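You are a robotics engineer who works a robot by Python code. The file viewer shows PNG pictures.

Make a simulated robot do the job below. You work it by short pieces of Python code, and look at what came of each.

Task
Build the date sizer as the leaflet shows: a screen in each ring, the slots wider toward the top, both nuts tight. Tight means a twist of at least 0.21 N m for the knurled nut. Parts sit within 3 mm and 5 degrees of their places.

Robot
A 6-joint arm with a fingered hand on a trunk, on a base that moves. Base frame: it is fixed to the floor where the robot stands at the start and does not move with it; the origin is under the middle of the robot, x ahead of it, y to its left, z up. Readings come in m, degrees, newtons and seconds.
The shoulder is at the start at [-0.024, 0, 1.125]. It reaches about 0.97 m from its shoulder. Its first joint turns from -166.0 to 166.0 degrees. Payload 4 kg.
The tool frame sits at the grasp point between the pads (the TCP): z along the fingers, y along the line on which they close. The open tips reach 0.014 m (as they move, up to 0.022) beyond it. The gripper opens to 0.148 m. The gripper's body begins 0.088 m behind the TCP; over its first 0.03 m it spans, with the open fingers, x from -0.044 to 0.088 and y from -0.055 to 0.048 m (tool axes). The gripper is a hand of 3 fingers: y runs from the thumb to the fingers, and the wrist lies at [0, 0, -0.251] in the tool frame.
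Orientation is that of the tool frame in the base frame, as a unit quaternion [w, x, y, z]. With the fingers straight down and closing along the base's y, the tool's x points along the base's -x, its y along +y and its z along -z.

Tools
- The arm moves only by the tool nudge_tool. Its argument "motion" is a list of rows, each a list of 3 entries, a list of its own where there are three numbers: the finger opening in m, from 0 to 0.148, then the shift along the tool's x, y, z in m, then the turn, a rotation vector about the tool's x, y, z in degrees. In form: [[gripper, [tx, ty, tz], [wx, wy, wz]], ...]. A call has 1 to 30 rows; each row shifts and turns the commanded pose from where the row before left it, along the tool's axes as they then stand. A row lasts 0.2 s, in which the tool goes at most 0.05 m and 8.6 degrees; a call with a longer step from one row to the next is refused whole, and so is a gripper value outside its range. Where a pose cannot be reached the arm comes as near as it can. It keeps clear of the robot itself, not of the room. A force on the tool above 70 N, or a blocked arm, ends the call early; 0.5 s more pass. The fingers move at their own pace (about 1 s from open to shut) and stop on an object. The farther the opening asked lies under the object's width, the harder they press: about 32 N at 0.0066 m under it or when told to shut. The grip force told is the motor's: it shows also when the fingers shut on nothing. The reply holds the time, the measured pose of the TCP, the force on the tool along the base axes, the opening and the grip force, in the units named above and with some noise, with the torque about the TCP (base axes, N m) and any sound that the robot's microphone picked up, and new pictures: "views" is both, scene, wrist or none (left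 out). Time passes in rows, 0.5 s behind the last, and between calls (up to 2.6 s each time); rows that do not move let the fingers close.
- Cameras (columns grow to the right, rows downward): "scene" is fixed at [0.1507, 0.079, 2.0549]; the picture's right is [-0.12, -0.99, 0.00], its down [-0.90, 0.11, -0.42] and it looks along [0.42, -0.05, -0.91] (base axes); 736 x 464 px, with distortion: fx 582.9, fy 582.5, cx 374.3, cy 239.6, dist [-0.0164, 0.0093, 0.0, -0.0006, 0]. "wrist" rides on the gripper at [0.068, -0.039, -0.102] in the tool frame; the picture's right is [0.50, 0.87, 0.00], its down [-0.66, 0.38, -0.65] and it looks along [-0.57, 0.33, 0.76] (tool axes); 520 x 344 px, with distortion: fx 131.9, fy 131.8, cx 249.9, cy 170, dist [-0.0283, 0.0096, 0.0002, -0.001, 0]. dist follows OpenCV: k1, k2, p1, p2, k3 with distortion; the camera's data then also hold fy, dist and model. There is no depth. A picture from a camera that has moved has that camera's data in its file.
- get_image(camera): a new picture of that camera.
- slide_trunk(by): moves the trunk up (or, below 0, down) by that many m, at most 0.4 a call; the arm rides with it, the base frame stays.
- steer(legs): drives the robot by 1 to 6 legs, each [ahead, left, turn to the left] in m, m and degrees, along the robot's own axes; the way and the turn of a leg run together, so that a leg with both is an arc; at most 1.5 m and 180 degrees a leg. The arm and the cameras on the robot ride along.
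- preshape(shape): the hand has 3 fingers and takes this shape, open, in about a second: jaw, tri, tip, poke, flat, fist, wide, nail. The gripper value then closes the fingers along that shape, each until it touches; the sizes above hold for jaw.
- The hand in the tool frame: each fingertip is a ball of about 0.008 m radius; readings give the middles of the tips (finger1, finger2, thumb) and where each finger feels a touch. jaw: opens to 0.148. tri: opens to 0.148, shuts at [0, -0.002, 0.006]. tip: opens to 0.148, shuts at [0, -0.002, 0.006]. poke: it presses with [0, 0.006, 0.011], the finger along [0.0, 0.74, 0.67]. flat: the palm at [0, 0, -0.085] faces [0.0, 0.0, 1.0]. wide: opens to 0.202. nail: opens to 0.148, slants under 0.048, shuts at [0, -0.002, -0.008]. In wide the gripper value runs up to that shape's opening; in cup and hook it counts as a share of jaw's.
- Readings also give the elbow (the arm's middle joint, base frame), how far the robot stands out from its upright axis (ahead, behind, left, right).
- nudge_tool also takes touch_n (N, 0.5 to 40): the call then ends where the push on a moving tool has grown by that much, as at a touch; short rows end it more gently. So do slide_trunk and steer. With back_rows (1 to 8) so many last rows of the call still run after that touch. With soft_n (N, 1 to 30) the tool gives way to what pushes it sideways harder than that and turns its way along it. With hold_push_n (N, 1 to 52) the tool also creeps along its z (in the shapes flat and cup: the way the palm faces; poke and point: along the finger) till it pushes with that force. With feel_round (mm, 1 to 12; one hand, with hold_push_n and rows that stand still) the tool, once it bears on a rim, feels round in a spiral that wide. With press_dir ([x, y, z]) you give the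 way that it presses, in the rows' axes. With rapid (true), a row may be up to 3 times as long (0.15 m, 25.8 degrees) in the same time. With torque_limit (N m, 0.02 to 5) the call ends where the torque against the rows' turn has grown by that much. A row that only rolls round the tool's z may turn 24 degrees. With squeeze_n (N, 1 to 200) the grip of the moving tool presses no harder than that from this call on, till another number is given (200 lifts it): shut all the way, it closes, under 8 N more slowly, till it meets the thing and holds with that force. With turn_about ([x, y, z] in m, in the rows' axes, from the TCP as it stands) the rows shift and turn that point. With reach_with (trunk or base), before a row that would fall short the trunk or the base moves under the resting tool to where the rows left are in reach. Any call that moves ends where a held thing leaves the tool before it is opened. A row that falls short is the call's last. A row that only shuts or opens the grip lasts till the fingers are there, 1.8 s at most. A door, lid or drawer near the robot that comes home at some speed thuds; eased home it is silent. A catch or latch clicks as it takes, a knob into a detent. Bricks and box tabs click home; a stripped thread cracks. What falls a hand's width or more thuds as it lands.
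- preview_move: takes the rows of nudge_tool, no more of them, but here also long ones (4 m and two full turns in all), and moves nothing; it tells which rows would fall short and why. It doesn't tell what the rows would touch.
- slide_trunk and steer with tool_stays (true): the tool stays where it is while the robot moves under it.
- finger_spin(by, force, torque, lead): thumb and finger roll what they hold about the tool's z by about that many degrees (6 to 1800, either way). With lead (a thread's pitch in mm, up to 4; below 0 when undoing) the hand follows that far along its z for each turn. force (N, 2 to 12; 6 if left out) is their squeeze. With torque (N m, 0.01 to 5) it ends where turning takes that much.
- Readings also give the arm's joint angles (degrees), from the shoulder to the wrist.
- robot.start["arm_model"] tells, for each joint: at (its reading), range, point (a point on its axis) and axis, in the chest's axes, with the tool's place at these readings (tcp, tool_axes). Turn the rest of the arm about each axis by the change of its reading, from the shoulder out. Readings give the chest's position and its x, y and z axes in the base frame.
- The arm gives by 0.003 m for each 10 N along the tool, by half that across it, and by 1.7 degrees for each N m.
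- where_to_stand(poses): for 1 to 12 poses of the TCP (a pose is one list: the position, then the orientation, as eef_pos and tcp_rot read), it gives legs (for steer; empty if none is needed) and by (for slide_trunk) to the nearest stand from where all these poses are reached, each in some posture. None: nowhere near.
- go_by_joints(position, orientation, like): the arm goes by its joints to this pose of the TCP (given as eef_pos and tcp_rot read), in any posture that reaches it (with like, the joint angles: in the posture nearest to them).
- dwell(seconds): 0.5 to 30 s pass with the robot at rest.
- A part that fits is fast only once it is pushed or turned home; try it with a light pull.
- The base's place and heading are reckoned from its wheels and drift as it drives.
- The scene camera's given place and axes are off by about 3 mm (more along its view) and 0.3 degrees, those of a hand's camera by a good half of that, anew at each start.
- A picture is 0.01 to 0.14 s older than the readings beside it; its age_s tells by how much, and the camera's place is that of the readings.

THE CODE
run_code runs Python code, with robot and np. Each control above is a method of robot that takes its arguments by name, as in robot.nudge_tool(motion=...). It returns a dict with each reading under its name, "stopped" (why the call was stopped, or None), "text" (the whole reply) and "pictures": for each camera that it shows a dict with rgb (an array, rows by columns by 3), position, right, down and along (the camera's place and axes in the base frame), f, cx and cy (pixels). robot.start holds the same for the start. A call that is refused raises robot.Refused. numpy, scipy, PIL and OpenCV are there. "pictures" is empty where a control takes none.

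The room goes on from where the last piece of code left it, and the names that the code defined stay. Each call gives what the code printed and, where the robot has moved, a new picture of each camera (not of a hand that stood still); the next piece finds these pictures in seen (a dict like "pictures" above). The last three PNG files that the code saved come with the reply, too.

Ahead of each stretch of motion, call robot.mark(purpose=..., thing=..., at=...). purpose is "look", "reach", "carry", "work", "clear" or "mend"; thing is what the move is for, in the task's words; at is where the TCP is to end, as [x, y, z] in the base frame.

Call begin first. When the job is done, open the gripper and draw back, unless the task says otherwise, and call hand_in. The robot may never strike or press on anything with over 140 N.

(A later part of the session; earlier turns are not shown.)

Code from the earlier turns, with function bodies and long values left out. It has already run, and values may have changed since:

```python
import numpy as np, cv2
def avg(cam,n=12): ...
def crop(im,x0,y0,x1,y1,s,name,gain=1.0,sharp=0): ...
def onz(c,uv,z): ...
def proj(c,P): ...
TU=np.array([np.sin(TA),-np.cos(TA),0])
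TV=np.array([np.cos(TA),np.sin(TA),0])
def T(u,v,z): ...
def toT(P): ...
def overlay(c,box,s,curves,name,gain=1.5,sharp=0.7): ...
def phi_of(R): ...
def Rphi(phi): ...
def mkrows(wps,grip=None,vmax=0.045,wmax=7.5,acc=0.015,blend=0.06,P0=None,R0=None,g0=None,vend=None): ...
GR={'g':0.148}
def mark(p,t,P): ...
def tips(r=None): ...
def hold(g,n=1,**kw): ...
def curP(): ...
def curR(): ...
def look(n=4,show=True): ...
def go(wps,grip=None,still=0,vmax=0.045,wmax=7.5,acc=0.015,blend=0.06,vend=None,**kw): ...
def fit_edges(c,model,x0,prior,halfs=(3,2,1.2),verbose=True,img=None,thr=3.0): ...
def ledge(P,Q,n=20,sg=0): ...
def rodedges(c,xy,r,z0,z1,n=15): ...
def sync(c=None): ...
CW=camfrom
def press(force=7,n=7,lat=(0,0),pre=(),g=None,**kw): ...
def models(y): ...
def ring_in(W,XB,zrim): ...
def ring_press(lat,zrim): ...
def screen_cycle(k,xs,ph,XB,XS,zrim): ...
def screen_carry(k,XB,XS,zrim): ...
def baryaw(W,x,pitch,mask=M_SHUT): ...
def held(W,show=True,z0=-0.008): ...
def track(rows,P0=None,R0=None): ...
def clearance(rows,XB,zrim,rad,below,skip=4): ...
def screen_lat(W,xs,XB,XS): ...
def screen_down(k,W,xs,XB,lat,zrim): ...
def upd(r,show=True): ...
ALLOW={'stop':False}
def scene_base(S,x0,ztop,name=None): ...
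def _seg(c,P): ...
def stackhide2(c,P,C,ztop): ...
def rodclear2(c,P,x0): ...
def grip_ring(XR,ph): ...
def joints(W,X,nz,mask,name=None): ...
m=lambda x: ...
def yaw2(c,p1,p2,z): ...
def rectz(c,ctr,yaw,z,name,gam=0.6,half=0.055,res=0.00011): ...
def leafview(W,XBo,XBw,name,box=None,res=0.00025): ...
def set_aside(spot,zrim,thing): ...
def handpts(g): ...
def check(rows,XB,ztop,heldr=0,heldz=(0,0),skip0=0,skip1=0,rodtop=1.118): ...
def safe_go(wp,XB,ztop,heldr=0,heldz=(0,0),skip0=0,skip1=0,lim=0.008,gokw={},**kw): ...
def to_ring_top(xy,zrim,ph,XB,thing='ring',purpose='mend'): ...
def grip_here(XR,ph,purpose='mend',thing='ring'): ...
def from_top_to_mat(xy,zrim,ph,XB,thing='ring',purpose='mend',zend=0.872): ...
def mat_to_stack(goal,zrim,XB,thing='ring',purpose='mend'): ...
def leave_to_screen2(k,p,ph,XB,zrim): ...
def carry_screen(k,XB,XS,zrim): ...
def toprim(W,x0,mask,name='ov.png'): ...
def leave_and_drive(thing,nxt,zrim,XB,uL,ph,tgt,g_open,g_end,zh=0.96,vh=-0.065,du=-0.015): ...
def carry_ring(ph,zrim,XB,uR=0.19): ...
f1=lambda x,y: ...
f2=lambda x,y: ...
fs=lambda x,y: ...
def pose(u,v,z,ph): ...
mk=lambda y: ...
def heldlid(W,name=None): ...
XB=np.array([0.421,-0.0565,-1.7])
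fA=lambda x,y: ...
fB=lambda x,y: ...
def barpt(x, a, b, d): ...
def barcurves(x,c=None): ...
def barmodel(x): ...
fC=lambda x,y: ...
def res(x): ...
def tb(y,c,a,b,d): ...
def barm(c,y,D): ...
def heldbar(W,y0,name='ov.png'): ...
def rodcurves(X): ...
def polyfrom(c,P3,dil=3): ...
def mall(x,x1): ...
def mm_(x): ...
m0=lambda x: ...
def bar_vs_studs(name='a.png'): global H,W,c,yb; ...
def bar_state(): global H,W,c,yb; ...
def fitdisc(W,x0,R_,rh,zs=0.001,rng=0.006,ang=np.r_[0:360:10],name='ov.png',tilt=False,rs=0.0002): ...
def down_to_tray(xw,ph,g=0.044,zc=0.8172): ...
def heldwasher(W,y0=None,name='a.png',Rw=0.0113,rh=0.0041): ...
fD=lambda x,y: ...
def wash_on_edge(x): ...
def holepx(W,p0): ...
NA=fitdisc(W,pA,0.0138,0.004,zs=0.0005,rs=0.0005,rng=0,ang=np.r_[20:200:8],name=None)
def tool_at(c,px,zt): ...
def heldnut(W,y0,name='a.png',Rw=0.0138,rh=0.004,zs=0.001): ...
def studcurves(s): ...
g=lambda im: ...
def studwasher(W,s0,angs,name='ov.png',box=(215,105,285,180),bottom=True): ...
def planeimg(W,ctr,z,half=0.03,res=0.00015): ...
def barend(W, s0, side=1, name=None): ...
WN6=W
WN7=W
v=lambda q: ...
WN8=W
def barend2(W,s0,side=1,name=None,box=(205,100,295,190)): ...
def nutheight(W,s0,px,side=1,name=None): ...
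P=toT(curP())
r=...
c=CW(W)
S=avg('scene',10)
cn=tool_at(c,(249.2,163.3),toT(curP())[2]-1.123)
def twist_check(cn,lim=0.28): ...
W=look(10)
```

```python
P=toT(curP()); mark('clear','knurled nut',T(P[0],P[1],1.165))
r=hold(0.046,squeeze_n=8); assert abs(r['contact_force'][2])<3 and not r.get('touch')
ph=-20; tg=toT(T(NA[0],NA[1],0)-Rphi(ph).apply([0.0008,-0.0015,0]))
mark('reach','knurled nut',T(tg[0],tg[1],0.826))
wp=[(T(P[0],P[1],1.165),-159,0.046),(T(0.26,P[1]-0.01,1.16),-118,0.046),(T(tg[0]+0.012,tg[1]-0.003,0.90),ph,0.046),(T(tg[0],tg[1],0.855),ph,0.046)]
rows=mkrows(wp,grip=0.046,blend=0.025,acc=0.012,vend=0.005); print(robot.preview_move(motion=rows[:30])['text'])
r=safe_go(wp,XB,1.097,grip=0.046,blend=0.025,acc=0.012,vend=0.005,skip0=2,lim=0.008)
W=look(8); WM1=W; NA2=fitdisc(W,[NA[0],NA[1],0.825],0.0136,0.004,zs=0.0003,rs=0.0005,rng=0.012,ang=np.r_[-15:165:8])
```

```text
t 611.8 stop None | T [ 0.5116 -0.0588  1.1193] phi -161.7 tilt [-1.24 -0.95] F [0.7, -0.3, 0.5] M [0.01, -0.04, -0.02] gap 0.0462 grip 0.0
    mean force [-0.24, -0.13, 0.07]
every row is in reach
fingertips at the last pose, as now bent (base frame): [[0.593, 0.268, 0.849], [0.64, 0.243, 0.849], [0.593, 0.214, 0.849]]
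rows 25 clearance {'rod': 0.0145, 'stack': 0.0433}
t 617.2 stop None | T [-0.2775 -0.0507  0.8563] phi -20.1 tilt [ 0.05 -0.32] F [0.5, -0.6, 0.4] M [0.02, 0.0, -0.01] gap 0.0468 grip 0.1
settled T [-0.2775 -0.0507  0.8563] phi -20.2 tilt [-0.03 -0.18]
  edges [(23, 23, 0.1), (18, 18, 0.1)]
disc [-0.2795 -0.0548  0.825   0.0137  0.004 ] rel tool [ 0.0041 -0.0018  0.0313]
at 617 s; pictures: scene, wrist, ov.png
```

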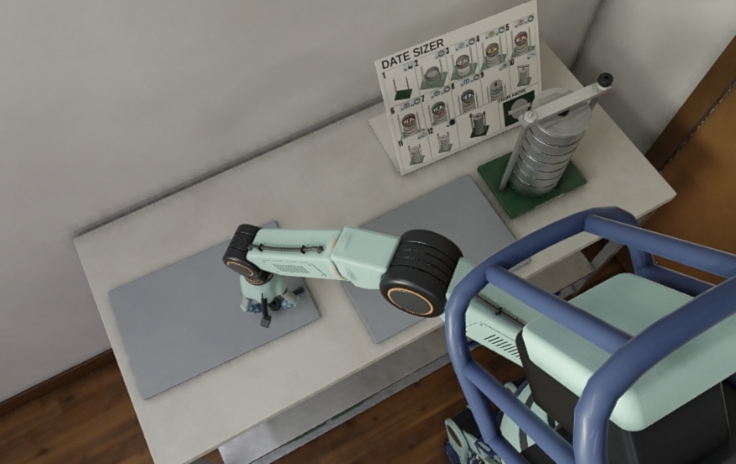

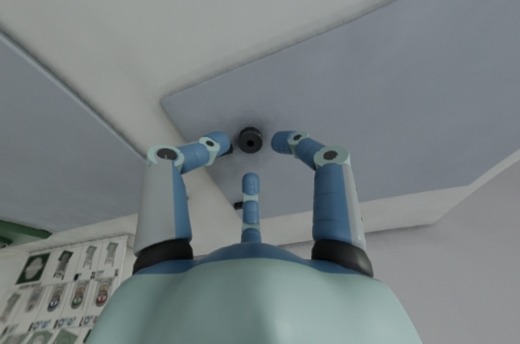

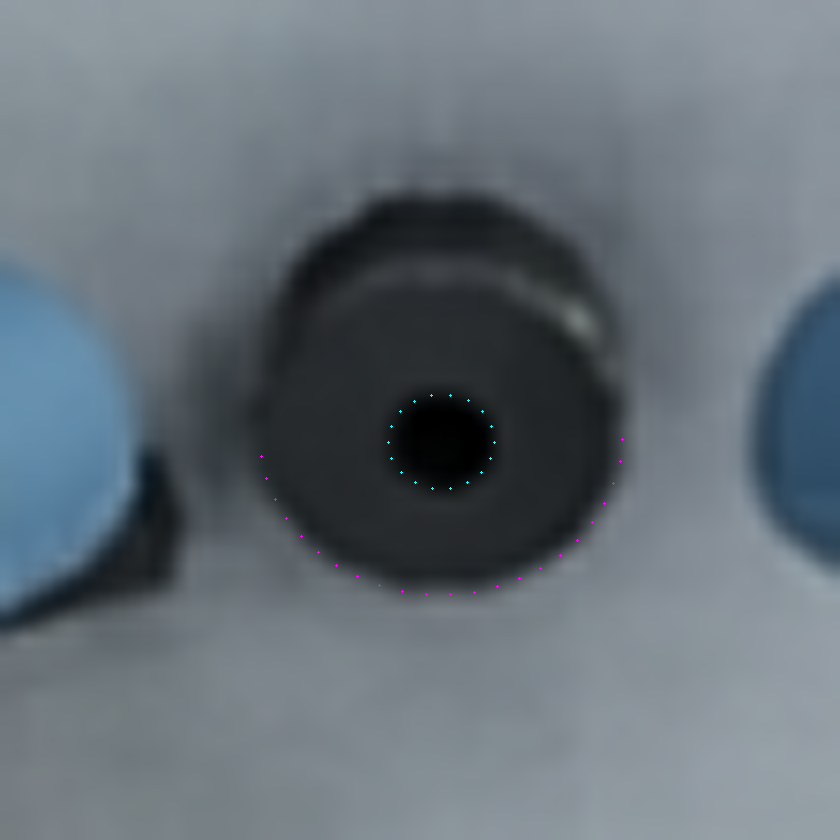

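```python
c=CW(W); print('rest end',toT(onz(c,np.array([234.5,146.0]),0.817)).round(4))
sync(); tg=toT(T(NA2[0],NA2[1],0)-curR().apply([0.001,-0.0005,0])); mark('reach','knurled nut',T(tg[0],tg[1],0.8258))
r=go([(T(tg[0],tg[1],0.843),None),(T(tg[0],tg[1],0.8258),None)],grip=0.044,vmax=0.009,acc=0.005,blend=0.006,vend=0.003); assert not r.get('touch') and abs(r['contact_force'][2])<2
r=hold(0.0,3,squeeze_n=8); print(tips()[0].round(4),np.round(r['fingertips'],4).tolist())
def nuthole(W,px=(250,163)):
    g=W['f32'].mean(2); G=cv2.resize(g,None,fx=4,fy=4,interpolation=cv2.INTER_CUBIC)
    sm=cv2.GaussianBlur(g,(0,0),2.0)[int(px[1])-6:int(px[1])+7,int(px[0])-7:int(px[0])+8]; j,i=np.unravel_index(sm.argmin(),sm.shape); p=(np.array([int(px[0])-7+i,int(px[1])-6+j])+0.5)*4-0.5
    for it in range(4):
        Y,X=np.mgrid[int(p[1])-28:int(p[1])+29,int(p[0])-28:int(p[0])+29]; d=np.hypot(X-p[0],(Y-p[1])*1.25); v_=G[Y,X]
        hi=np.median(v_[(d>23)&(d<28)]); lo=np.median(v_[d<10]); w_=np.clip(((hi-v_)/(hi-lo)-0.3)/0.4,0,1)*(d<24); p=np.array([(w_*X).sum(),(w_*Y).sum()])/w_.sum()
    return (p+0.5)/4-0.5
W=look(10); WM2=W; c=CW(W); zt=toT(curP())[2]-0.8252; hp=nuthole(W); y0=np.r_[tool_at(c,hp,zt),0,0]; print(hp.round(2),y0.round(4)); yn=heldnut(W,y0,zs=0.0007)
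```

```text
rest end [-0.259  -0.0532  0.817 ]
t 618.4 stop None | T [-0.2773 -0.0548  0.8248] phi -20.3 tilt [ 0.05 -0.32] F [-0.2, 0.6, 0.2] M [0.02, 0.01, 0.01] gap 0.0439 grip 0.0
t 620.1 stop None | T [-0.2774 -0.0548  0.8251] phi -20.1 tilt [-0.04 -0.25] F [0.0, 0.4, 0.3] M [0.01, 0.02, 0.01] gap 0.025 grip 7.4
    mean force [0.02, -0.05, 0.26]
    touch [[0.0108, 0.0077, 0.0069], [-0.0124, 0.0066, 0.0053], [-0.0006, -0.0147, 0.0053]]
[-0.0008 -0.0005  0.0194] [[0.0163, 0.0086, 0.0065], [-0.0171, 0.0099, 0.0056], [-0.0001, -0.0199, 0.0048]]
settled T [-0.2774 -0.0548  0.8251] phi -20.2 tilt [-0.11 -0.16]
[249.64 162.31] [ 0.001  -0.0005 -0.0001  0.      0.    ]
  edges [(24, 24, 0.1), (36, 38, 0.1), (9, 9, 0.0)]
nut in tool [ 0.0007 -0.0004  0.0001  0.6493  1.0336]
at 620 s; pictures: scene, wrist, a.png
```

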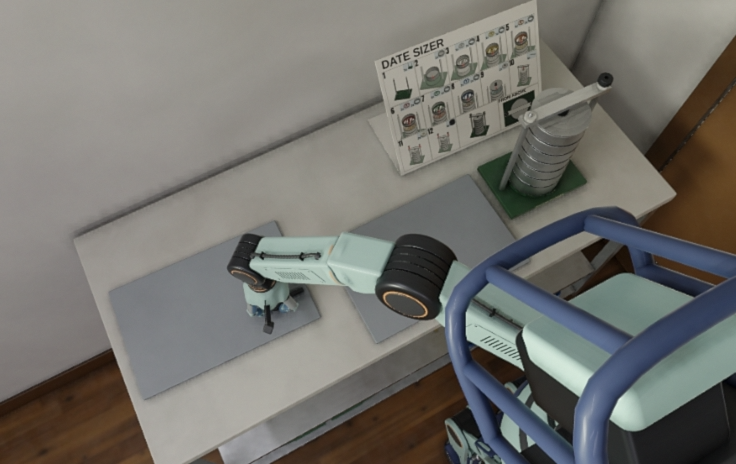

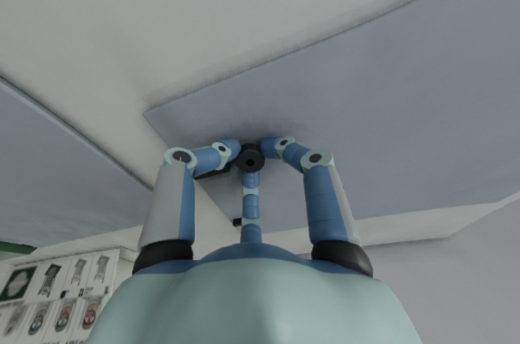

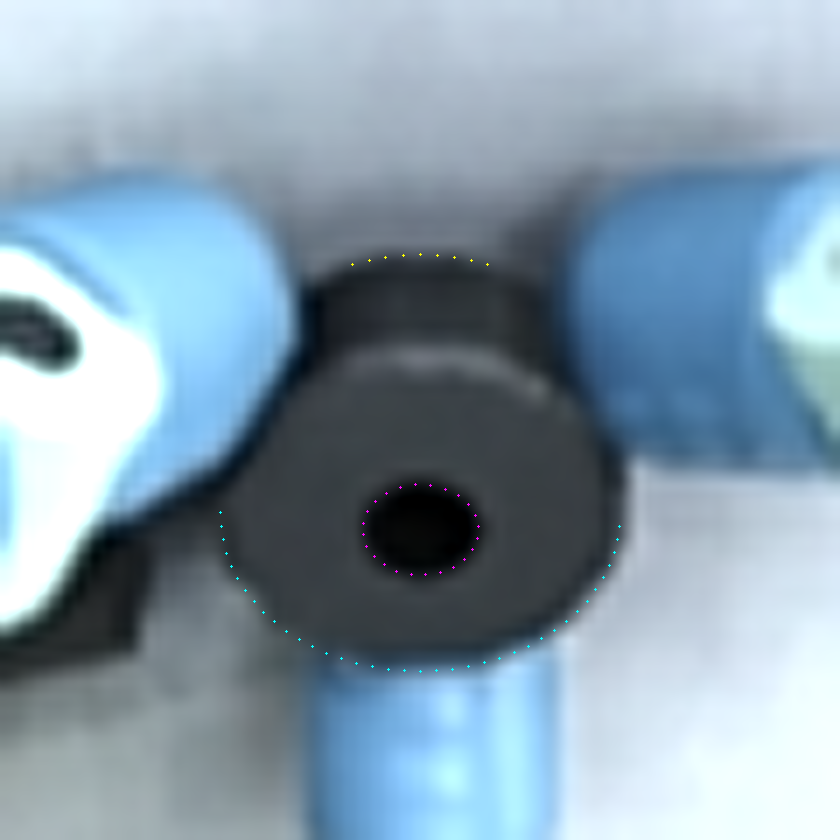

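```python
sync(); P=toT(curP()); ph=78; relN=np.array([0.0007,-0.0004,0]); q=Rphi(ph).apply(relN); SL=np.array([0.3315,-0.053]); tg=SL-[q@TU,q@TV]
mark('carry','knurled nut',T(tg[0],tg[1],1.129))
wp=[(T(P[0],P[1],0.885),None),(T(0.24,-0.055,1.168),70),(T(tg[0],tg[1],1.168),ph),(T(tg[0],tg[1],1.160),ph)]
kw=dict(grip=0.0,blend=0.035,acc=0.009,vmax=0.042,vend=0.004)
rows=mkrows(wp,**kw); print(robot.preview_move(motion=rows[:30])['text'])
r=safe_go(wp,XB,1.097,heldr=0.014,heldz=(0.0,0.019),lim=0.012,**kw); print(r['joint angles'],r['joints allow a turn about the tool\'s z of'],np.round(r['fingertips'],4).tolist())
W=look(10); WM3=W; c=CW(W); hp=nuthole(W); relN=tool_at(c,hp,0.0001); print(hp.round(2),relN.round(4))
overlay(c,(215,105,285,180),13,studcurves(SL),'ov.png',1.4,0.4)
```

```text
every row is in reach
fingertips at the last pose, as now bent (base frame): [[0.808, -0.338, 1.155], [0.818, -0.306, 1.155], [0.841, -0.333, 1.156]]
rows 23 clearance {'rod': 0.0238, 'stack': 0.0461}
t 625.1 stop None | T [ 0.3298 -0.0522  1.1619] phi 78.1 tilt [0.33 0.08] F [-0.1, -0.3, 0.0] M [0.0, 0.0, -0.01] gap 0.0245 grip 8.3
    touch [[0.0106, 0.0081, 0.0061], [-0.0121, 0.0074, 0.0063], [-0.0018, -0.0138, 0.0047]]
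[21.4, 19.1, 0.0, 75.4, 2.5, 78.1, -160.5] [330.0, -10.0] [[0.0163, 0.0086, 0.0065], [-0.0171, 0.0099, 0.0056], [-0.0001, -0.0199, 0.0048]]
settled T [ 0.3298 -0.0522  1.1619] phi 78.2 tilt [0.37 0.21]
[249.22 162.8 ] [ 0.0002 -0.0004  0.0001]
at 625 s; pictures: scene, wrist, ov.png
```

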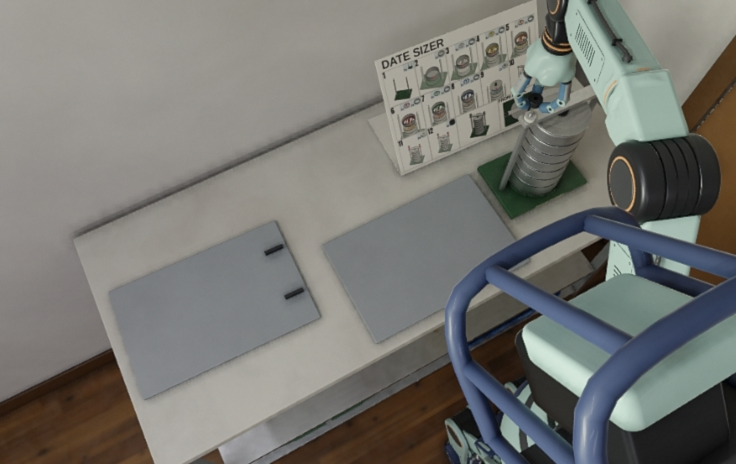

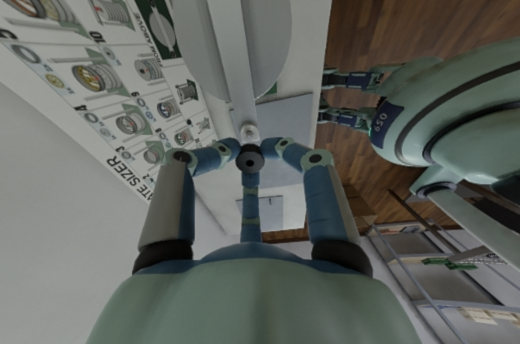

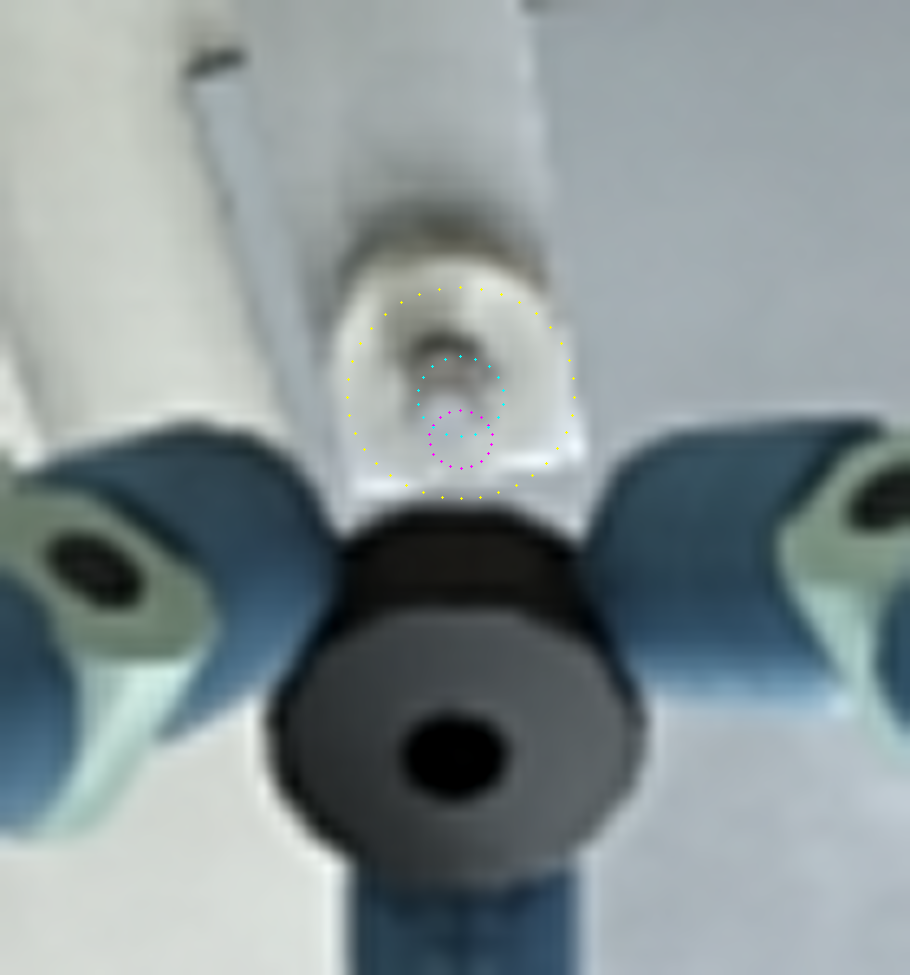

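```python
s,lat=studwasher(W,toT(onz(c,np.array([215+447/13-0.5,105+368/13-0.5]),1.105)),np.r_[185:356:7],name='a.png',bottom=False); sM3=s
P=toT(curP()); mark('carry','knurled nut',T(P[0]+lat[0],P[1]+lat[1],1.129)); assert np.abs(lat).max()<0.007
r=go([(T(P[0]+lat[0],P[1]+lat[1],1.15),None),(T(P[0]+lat[0],P[1]+lat[1],1.1362),None)],grip=0.0,vmax=0.008,acc=0.005,blend=0.005,vend=0.002)
W=look(10); WM4=W; c=CW(W); relN=tool_at(c,nuthole(W),0.0001); print(relN.round(4))
s,lat=studwasher(W,s,np.r_[215:326:6],name='b.png',box=(215,110,285,185),bottom=True)
```

```text
edges [(21, 25, 0.06)]
washer on stud [ 0.3344 -0.0522  0.0114]
nut [ 0.3303 -0.052   1.1469] lat [ 0.0041 -0.0003]
t 626.5 stop None | T [ 0.3344 -0.052   1.1337] phi 78.1 tilt [0.33 0.08] F [-0.5, -0.1, 0.0] M [0.0, -0.01, 0.01] gap 0.0243 grip 7.7
    touch [[0.0103, 0.0083, 0.0061], [-0.0122, 0.0066, 0.0062], [-0.0007, -0.0143, 0.005]]
settled T [ 0.3344 -0.052   1.1337] phi 78.1 tilt [0.42 0.17]
[ 0.0003 -0.0002  0.0001]
  edges [(16, 19, 0.12), (6, 11, 0.27)]
washer on stud [ 0.3348 -0.0517  0.0115]
nut [ 0.3348 -0.0519  1.1187] lat [0.     0.0002]
at 627 s; pictures: scene, wrist, a.png, b.png
```

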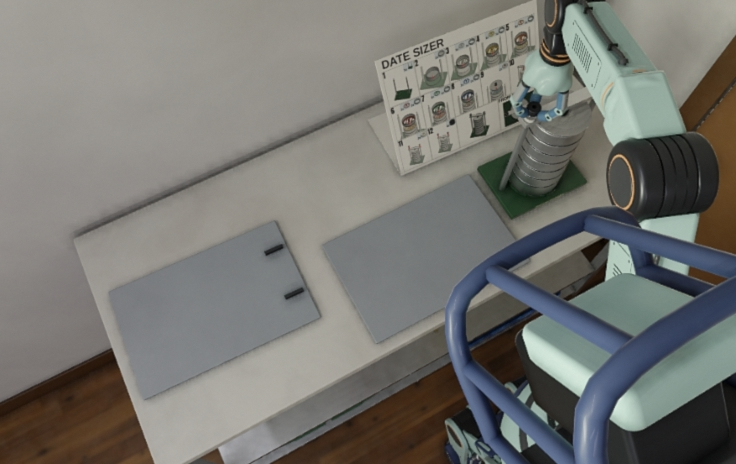

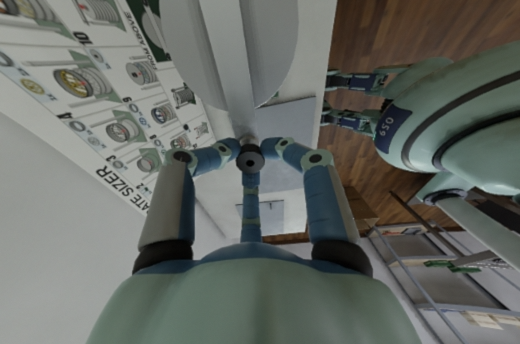

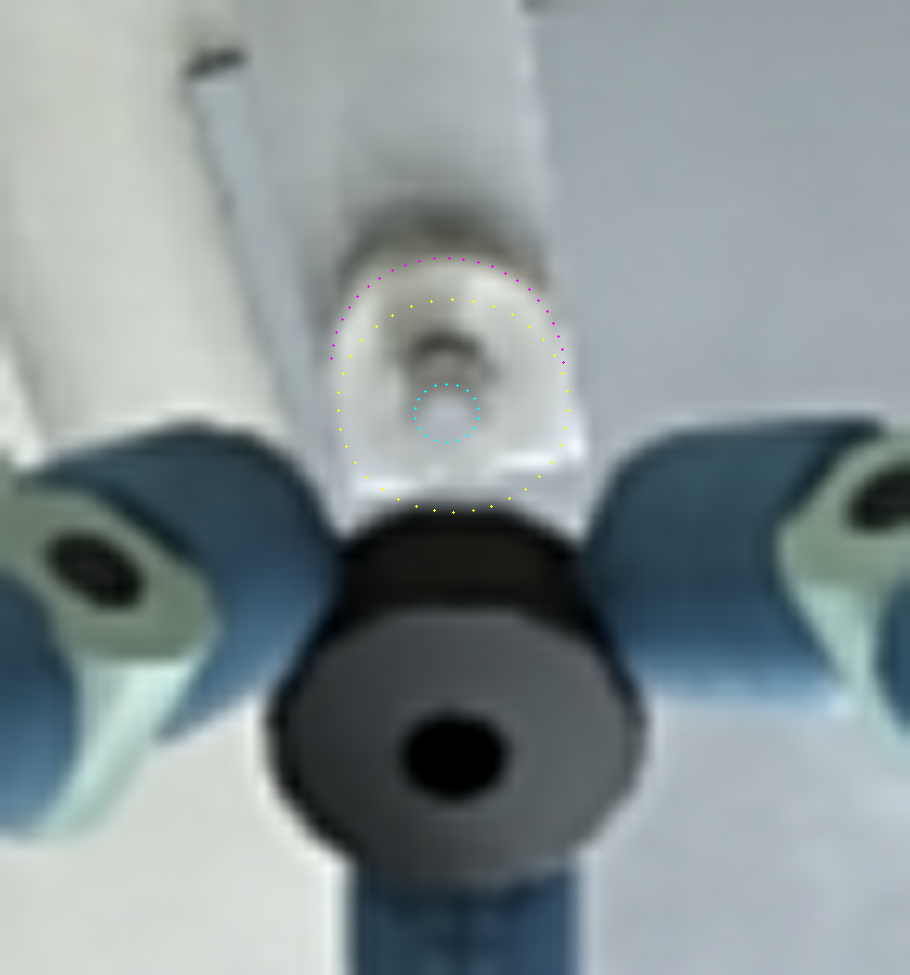

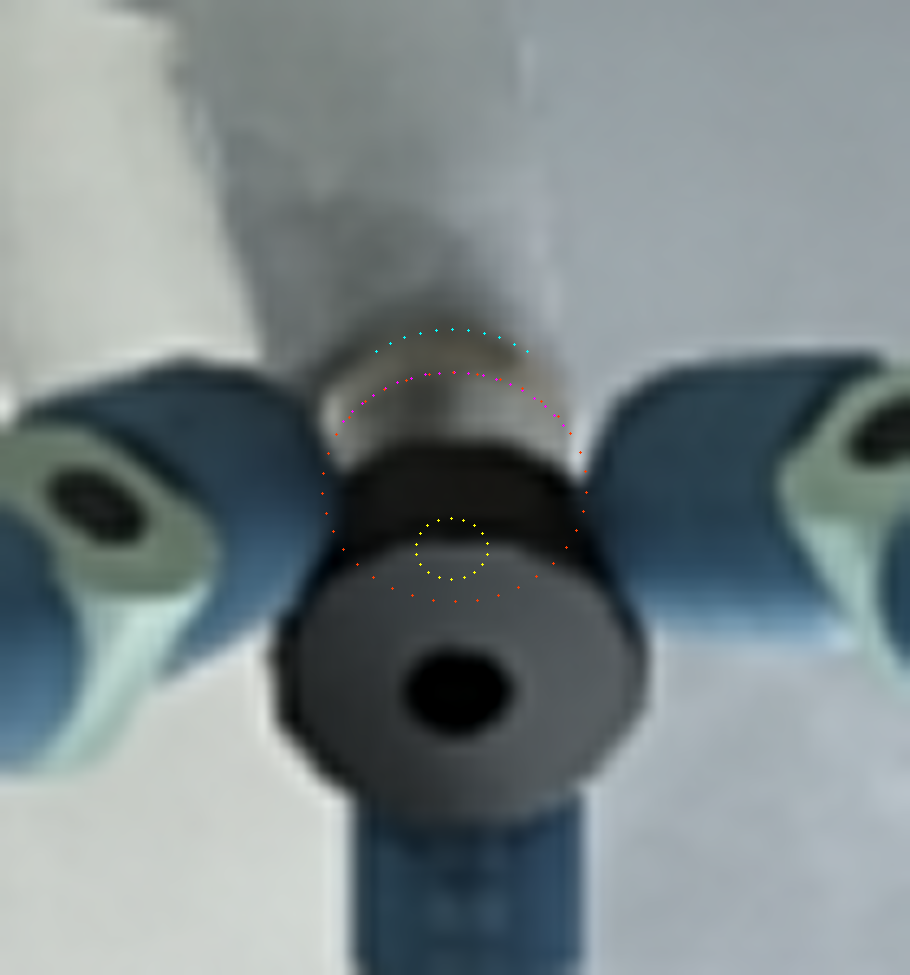

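```python
P=toT(curP()); mark('work','knurled nut',T(P[0],P[1]+0.0004,1.129))
r=press(2.5,8,(0.0,0.0004),pre=(0.001,),g=0.0); print(np.round(r['fingertips'],4).tolist())
W=look(10); WM5=W; c=CW(W); print(nuthole(W).round(2),tool_at(c,nuthole(W),0.0001).round(4),tips()[0].round(4))
```

```text
t 628.5 stop None | T [ 0.3322 -0.0517  1.1275] phi 78.1 tilt [0.33 0.08] F [0.4, 0.3, -0.7] M [0.05, 0.03, -0.03] gap 0.0242 grip 7.8
    mean force [0.36, 0.35, 0.6]
    touch [[0.0113, 0.0078, 0.0061], [-0.0123, 0.0072, 0.0062], [-0.0028, -0.0133, 0.0042]]
   F uv [-0.19  0.46  0.6 ] M uv [-0.01  0.06]
[[0.0163, 0.0086, 0.0065], [-0.0171, 0.0099, 0.0056], [-0.0001, -0.0199, 0.0048]]
settled T [ 0.3322 -0.0517  1.1275] phi 78.0 tilt [0.46 0.12]
[249.27 162.63] [ 0.0004 -0.0005  0.0001] [-0.0008 -0.0005  0.0194]
at 629 s; pictures: scene, wrist
```

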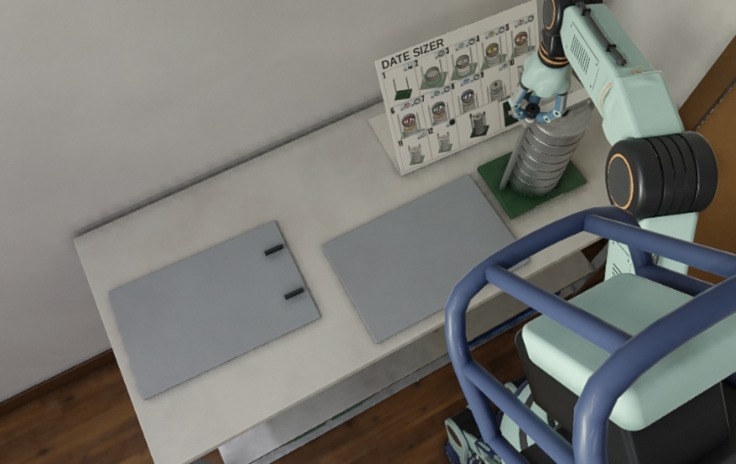

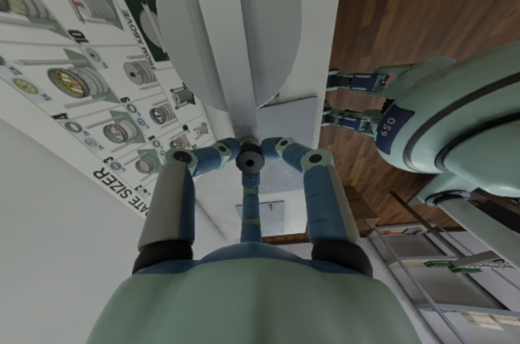

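```python
P0=toT(curP()); mark('work','knurled nut',T(P0[0],P0[1],P0[2]-0.001))
def stroke(ctr,total=320,push=3,lim=0.15,lead_in=0):
    st=[8,14]+[20]*int((total-40)//20)+[12,6]
    ALLOW['stop']=True
    try: r=upd(robot.nudge_tool(motion=[[0.0,[0,0,0],[0,0,0]]]*lead_in+[[0.0,[0,0,0],[0,0,a]] for a in st],hold_push_n=push,torque_limit=lim,turn_about=[float(ctr[0]),float(ctr[1]),0.008]))
    finally: ALLOW['stop']=False
    GR['g']=0.0; print(r['joint angles'],r.get('joints allow a turn about the tool\'s z of')); return r
r=stroke((-0.0003,-0.0005),lead_in=2)
W=look(10); WM6=W; c=CW(W); print(nuthole(W).round(2),tool_at(c,nuthole(W),0.0001).round(4),tips()[0].round(4)); crop(W['f32'],205,105,295,190,10,'a.png',1.8,0.4)
```

```text
t 632.9 stop None | T [ 0.3338 -0.0513  1.1268] phi 118.1 tilt [-0.03  0.25] F [1.4, 0.8, 2.6] M [0.01, -0.02, 0.06] gap 0.0248 grip 8.3
    touch [[0.0108, 0.0074, 0.0055], [-0.0119, 0.0076, 0.0059], [-0.0013, -0.0145, 0.0057]]
[21.8, 20.2, 0.0, 79.5, 3.0, 72.9, 158.8] [10.0, -330.0]
settled T [ 0.3338 -0.0513  1.1268] phi 118.1 tilt [-0.05  0.38]
[249.2 162.9] [ 0.     -0.0004  0.0001] [-0.0003 -0.0008  0.0191]
at 633 s; pictures: scene, wrist, a.png
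```

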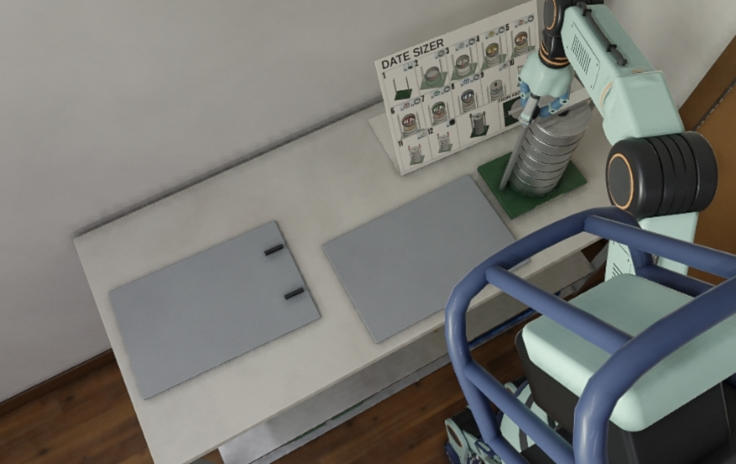

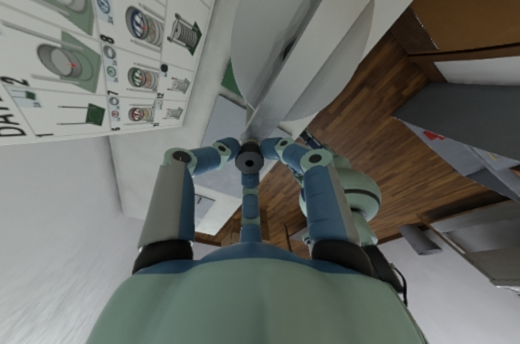

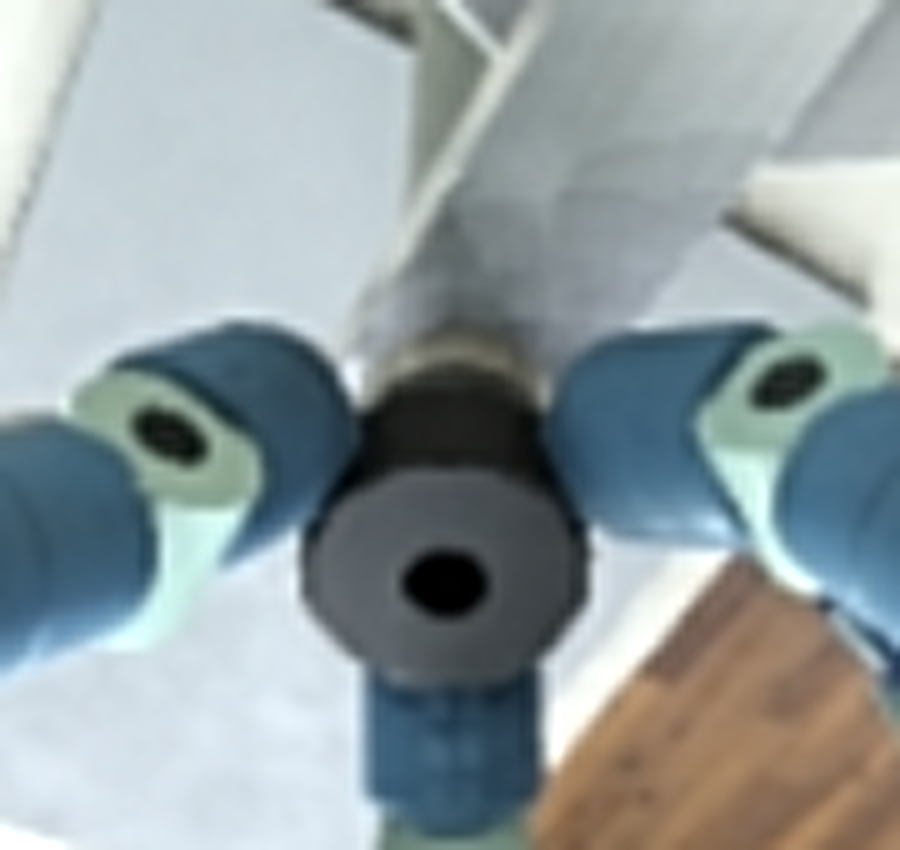

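```python
sync(); R=curR(); v=lambda q:[float(a) for a in R.inv().apply(q)]
r=upd(robot.nudge_tool(motion=[[0.0,v([0.0003,0.0002,0.0012]),[0,0,0]],[0.0,v([0,0,0.0012]),[0,0,0]]]+[[0.0,[0,0,0],[0,0,0]]]*3))
W=look(10); print(nuthole(W).round(2))
```

```text
t 634.0 stop None | T [ 0.3331 -0.0507  1.1272] phi 118.0 tilt [-0.03  0.25] F [3.2, -1.2, -2.3] M [-0.05, 0.01, -0.01] gap 0.0246 grip 7.5
    mean force [0.89, -1.49, -1.81]
    touch [[0.0093, 0.0076, 0.0067], [-0.0124, 0.0072, 0.0065], [-0.0016, -0.0148, 0.0043]]
settled T [ 0.3331 -0.0507  1.1272] phi 118.1 tilt [0.11 0.3 ]
[249.4  162.43]
at 634 s; pictures: scene, wrist
```

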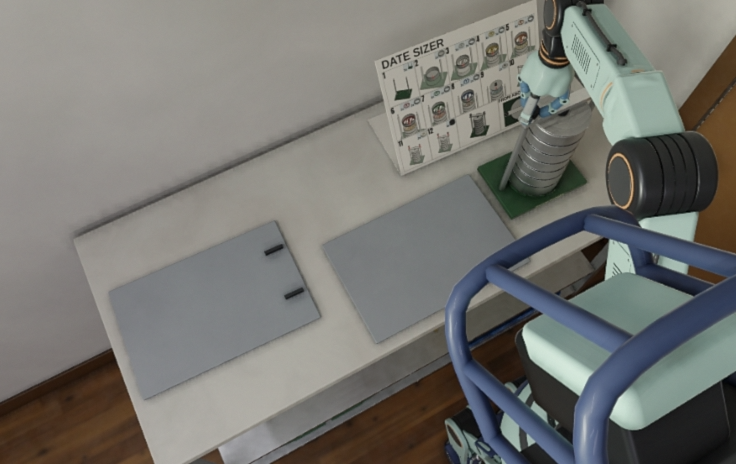

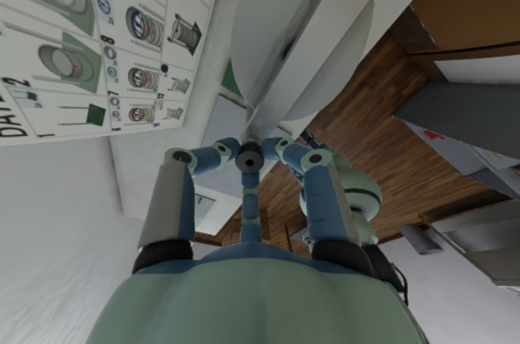

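```python
def cycle(ctr,dz=0.0,back=320):
    sync(); R=curR()
    st=[12,20]+[24]*11+[16,8]
    r=upd(robot.nudge_tool(motion=[[0.039,[0,0,dz],[0,0,0]]]+[[0.039,[0,0,0],[0,0,0]]]*(1 if dz else 0)+[[0.039,[0,0,0],[0,0,-a]] for a in st],turn_about=[float(ctr[0]),float(ctr[1]),0.008]))
    assert not r.get('touch')
    r=hold(0.0,1,squeeze_n=8); tp=tips()[0]; W=look(4,False); cc=tool_at(CW(W),nuthole(W),0.0001); print('  centre by tips',tp.round(4),'by camera',cc.round(4))
    ctr=0.5*(tp[:2]+cc[:2]); assert np.hypot(*ctr)<0.005
    r=stroke(ctr,push=2,lim=0.1); return r,ctr
P=toT(curP()); mark('work','knurled nut',T(P[0],P[1],1.123))
r,ctr=cycle((-0.0002,-0.0005),dz=0.0012)
```

```text
t 637.8 stop None | T [ 0.3333 -0.0517  1.1256] phi 78.1 tilt [-0.22 -0.05] F [-0.4, 0.8, 0.0] M [0.0, 0.0, 0.02] gap 0.039 grip 0.1
t 638.9 stop None | T [ 0.3331 -0.0518  1.1253] phi 77.7 tilt [-0.11 -0.03] F [0.2, 0.7, -0.5] M [0.02, -0.01, 0.0] gap 0.0236 grip 5.7
    mean force [0.13, 0.16, 0.34]
    touch [[0.0112, 0.007, 0.0066], [-0.0117, 0.0083, 0.0058], [-0.0008, -0.0137, 0.006]]
  centre by tips [-0.0007 -0.0005  0.0194] by camera [-0.0005  0.0006  0.0001]
t 642.9 stop None | T [ 0.3337 -0.0507  1.1227] phi 118.0 tilt [-0.13  0.19] F [0.6, 0.4, 2.9] M [0.04, 0.02, 0.02] gap 0.0234 grip 7.8
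    touch [[0.0095, 0.0072, 0.0051], [-0.013, 0.0066, 0.0058], [-0.0017, -0.0143, 0.0057]]
[21.8, 20.5, 0.0, 79.6, 3.1, 72.8, 158.8] [10.0, -330.0]
at 643 s; pictures: scene, wrist
```

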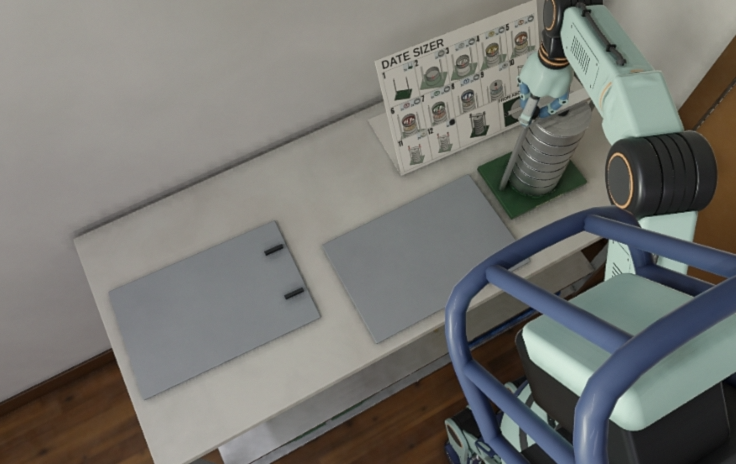

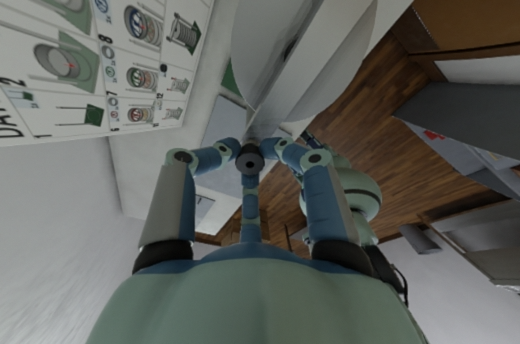

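```python
tot=640
for i in range(4):
    r,ctr=cycle(ctr,dz=-0.0025 if i==0 else -0.0013)
    F=np.array(r['contact_force']); j6=r['joint angles'][-1]; tot+=j6+161; print('total',round(tot))
    if r['stopped'] or np.hypot(F[0],F[1])>4.5 or abs(r['moment'][2])>0.12: break
W=look(10); WM7=W; crop(W['f32'],205,105,295,190,10,'a.png',1.8,0.4)
```

```text
t 646.7 stop None | T [ 0.3337 -0.0511  1.1261] phi 78.3 tilt [-0.14  0.08] F [0.0, -0.8, 0.2] M [0.02, -0.01, -0.03] gap 0.0392 grip 0.0
t 647.8 stop None | T [ 0.3334 -0.0509  1.1258] phi 78.0 tilt [-0.22 -0.05] F [0.5, 0.6, 0.8] M [0.03, -0.02, -0.03] gap 0.0237 grip 5.4
    mean force [-0.01, 0.29, 0.25]
    touch [[0.0108, 0.0071, 0.0056], [-0.0119, 0.008, 0.0057], [-0.0019, -0.0145, 0.0059]]
  centre by tips [-0.0014  0.      0.02  ] by camera [ 0.0006 -0.0004  0.0001]
t 651.9 stop None | T [ 0.3338 -0.0513  1.1245] phi 118.2 tilt [-0.16  0.03] F [1.1, -0.4, 2.4] M [0.05, -0.02, 0.03] gap 0.0234 grip 7.2
    touch [[0.0101, 0.0069, 0.0047], [-0.0133, 0.0069, 0.0055], [-0.0013, -0.014, 0.0052]]
[21.8, 20.7, 0.0, 79.1, 3.2, 73.3, 158.5] [10.0, -330.0]
total 960
t 655.7 stop None | T [ 0.3339 -0.051   1.1264] phi 78.2 tilt [0. 0.] F [0.1, -0.6, -0.1] M [0.04, -0.01, 0.03] gap 0.0389 grip 0.0
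t 656.8 stop None | T [ 0.3339 -0.051   1.1264] phi 77.8 tilt [0.11 0.03] F [0.7, 0.3, 0.5] M [-0.02, 0.0, -0.02] gap 0.0221 grip 5.2
    mean force [0.02, -0.25, 0.3]
    touch [[0.0115, 0.006, 0.0055], [-0.0136, 0.0079, 0.0059], [0.0002, -0.0152, 0.0062]]
  centre by tips [-0.0019 -0.0007  0.0203] by camera [ 0.0006 -0.0009  0.0001]
t 660.9 stop None | T [ 0.3329 -0.0514  1.1237] phi 118.1 tilt [0.13 0.22] F [0.7, 1.7, 1.7] M [0.0, 0.01, 0.01] gap 0.0222 grip 8.4
    touch [[0.0114, 0.0067, 0.006], [-0.0116, 0.0078, 0.0063], [-0.0001, -0.0138, 0.0055]]
[21.6, 20.4, 0.0, 79.6, 2.9, 72.7, 159.0] [10.0, -330.0]
total 1280
t 664.8 stop None | T [ 0.3326 -0.0512  1.1231] phi 78.2 tilt [ 0.03 -0.11] F [0.1, 0.2, 0.6] M [0.0, 0.04, -0.02] gap 0.0384 grip 0.1
t 665.9 stop None | T [ 0.333  -0.0508  1.1231] phi 78.0 tilt [0.09 0.14] F [0.8, 0.0, -0.8] M [-0.01, -0.01, -0.01] gap 0.0233 grip 6.3
    mean force [0.2, -0.24, 0.19]
    touch [[0.0104, 0.0065, 0.0052], [-0.0117, 0.0088, 0.006], [0.0011, -0.0142, 0.0061]]
  centre by tips [-0.0007  0.0006  0.0194] by camera [ 0.0013 -0.      0.0001]
t 669.5 stop stopped in row 15: the torque grew by the amount asked; the commanded pose is now the measured one | T [ 0.3324 -0.0497  1.1235] phi -179.5 tilt [-0.05  0.15] F [4.6, 0.8, 0.7] M [0.01, -0.02, 0.19] gap 0.0217 grip 7.9
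    touch [[0.012, 0.0046, 0.0055], [-0.0126, 0.0072, 0.0062], [-0.0009, -0.013, 0.0059]]
    stopped in row 15 the torque grew by the amount asked; the commanded pose is now the measured one
[21.6, 20.5, 0.0, 79.7, 3.0, 72.6, 96.7] [70.0, -270.0]
total 1537
settled T [ 0.3324 -0.0497  1.1235] phi -179.6 tilt [-0.03  0.18]
at 669 s; pictures: scene, wrist, a.png
```

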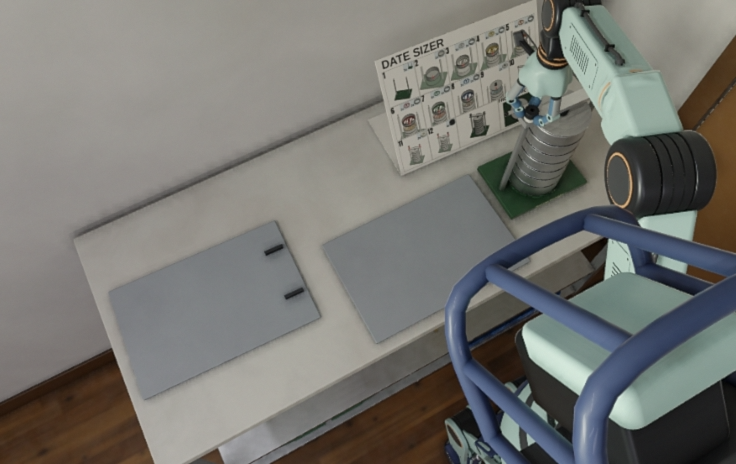

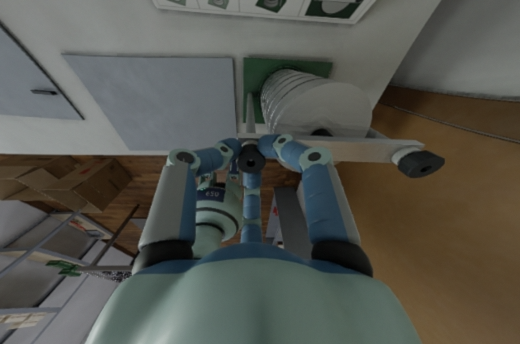

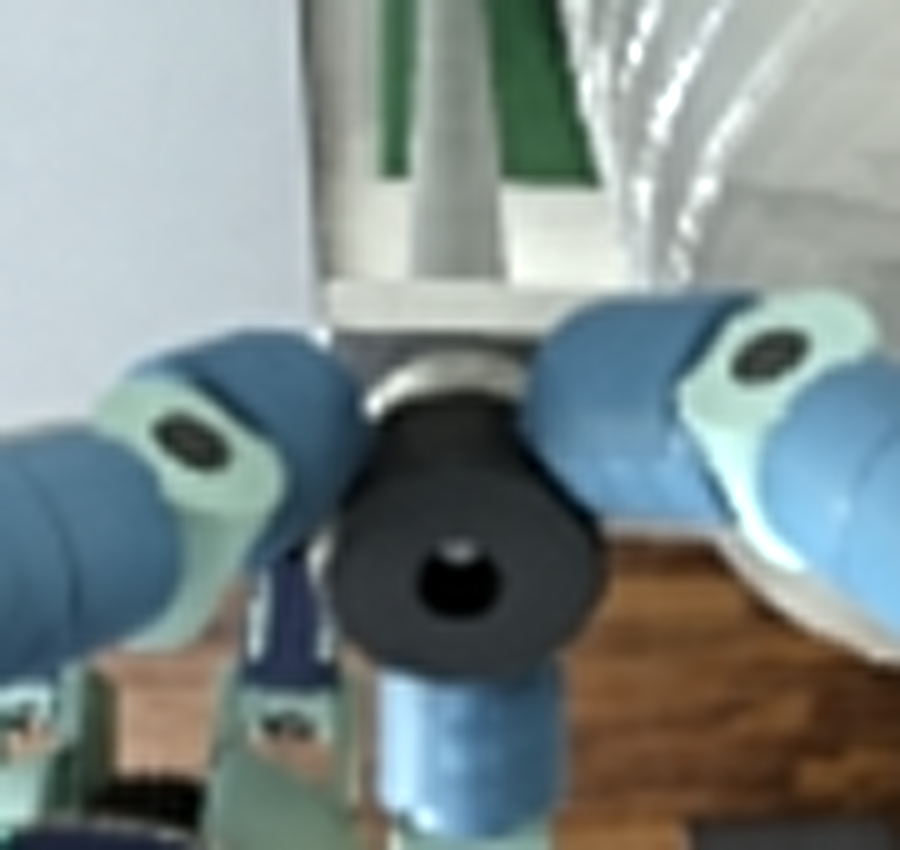

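```python
sync(); R=curR(); v=lambda q:[float(a) for a in R.inv().apply(q)]; mark('work','knurled nut',curP())
r=upd(robot.nudge_tool(motion=[[0.0,v([0.0009,0.0001,0]),[0,0,0]]]+[[0.0,[0,0,0],[0,0,0]]]*3,squeeze_n=22)); m0_=r['moment'][2]; tp=tips()[0]; print(tp.round(4)); sync(); ph0=phi_of(curR())
lim=float(np.clip(0.28-m0_,0.08,0.28)); print('limit',lim)
ALLOW['stop']=True
try: r=upd(robot.nudge_tool(motion=[[0.0,[0,0,0],[0,0,1.5]]]*30,torque_limit=lim,turn_about=[float(tp[0]+0.0005),float(tp[1]),0.006]))
finally: ALLOW['stop']=False
Ms=[r['moment'][2]]
for i in range(3): r=upd(robot.dwell(seconds=0.5),False); Ms.append(r['moment'][2])
sync(); print('moments z',Ms,'mean force',r.get('mean force'),'grip',r['grasp_force'],'wrist turned',round((ph0-phi_of(curR()))%360,1),r.get('heard'))
W=look(10); WM8=W; crop(W['f32'],205,100,460,200,5,'a.png',1.6,0.4)
```

```text
t 670.3 stop None | T [ 0.3316 -0.0497  1.1236] phi -179.4 tilt [-0.05  0.15] F [4.1, 1.3, -0.3] M [0.0, 0.03, 0.25] gap 0.0221 grip 21.9
    mean force [4.1, 0.96, -0.08]
    touch [[0.0107, 0.0052, 0.0044], [-0.013, 0.0076, 0.0049], [-0.0011, -0.0128, 0.0055]]
[-0.0014  0.0013  0.0173]
limit 0.08
t 671.9 stop stopped in row 4: the torque grew by the amount asked; the commanded pose is now the measured one | T [ 0.3315 -0.0481  1.1227] phi -183.3 tilt [0.11 0.2 ] F [5.0, -0.1, 0.2] M [-0.02, 0.05, 0.35] gap 0.0226 grip 22.4
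    touch [[0.0099, 0.0076, 0.0046], [-0.0147, 0.0075, 0.0051], [-0.0006, -0.0117, 0.0051]]
    stopped in row 4 the torque grew by the amount asked; the commanded pose is now the measured one
moments z [0.35, 0.34, 0.33, 0.35] mean force [5.18, 0.03, 0.0] grip 22.1 wrist turned 3.8 None
settled T [ 0.3316 -0.048   1.1226] phi -183.3 tilt [0.12 0.17]
at 673 s; pictures: scene, wrist, a.png
```

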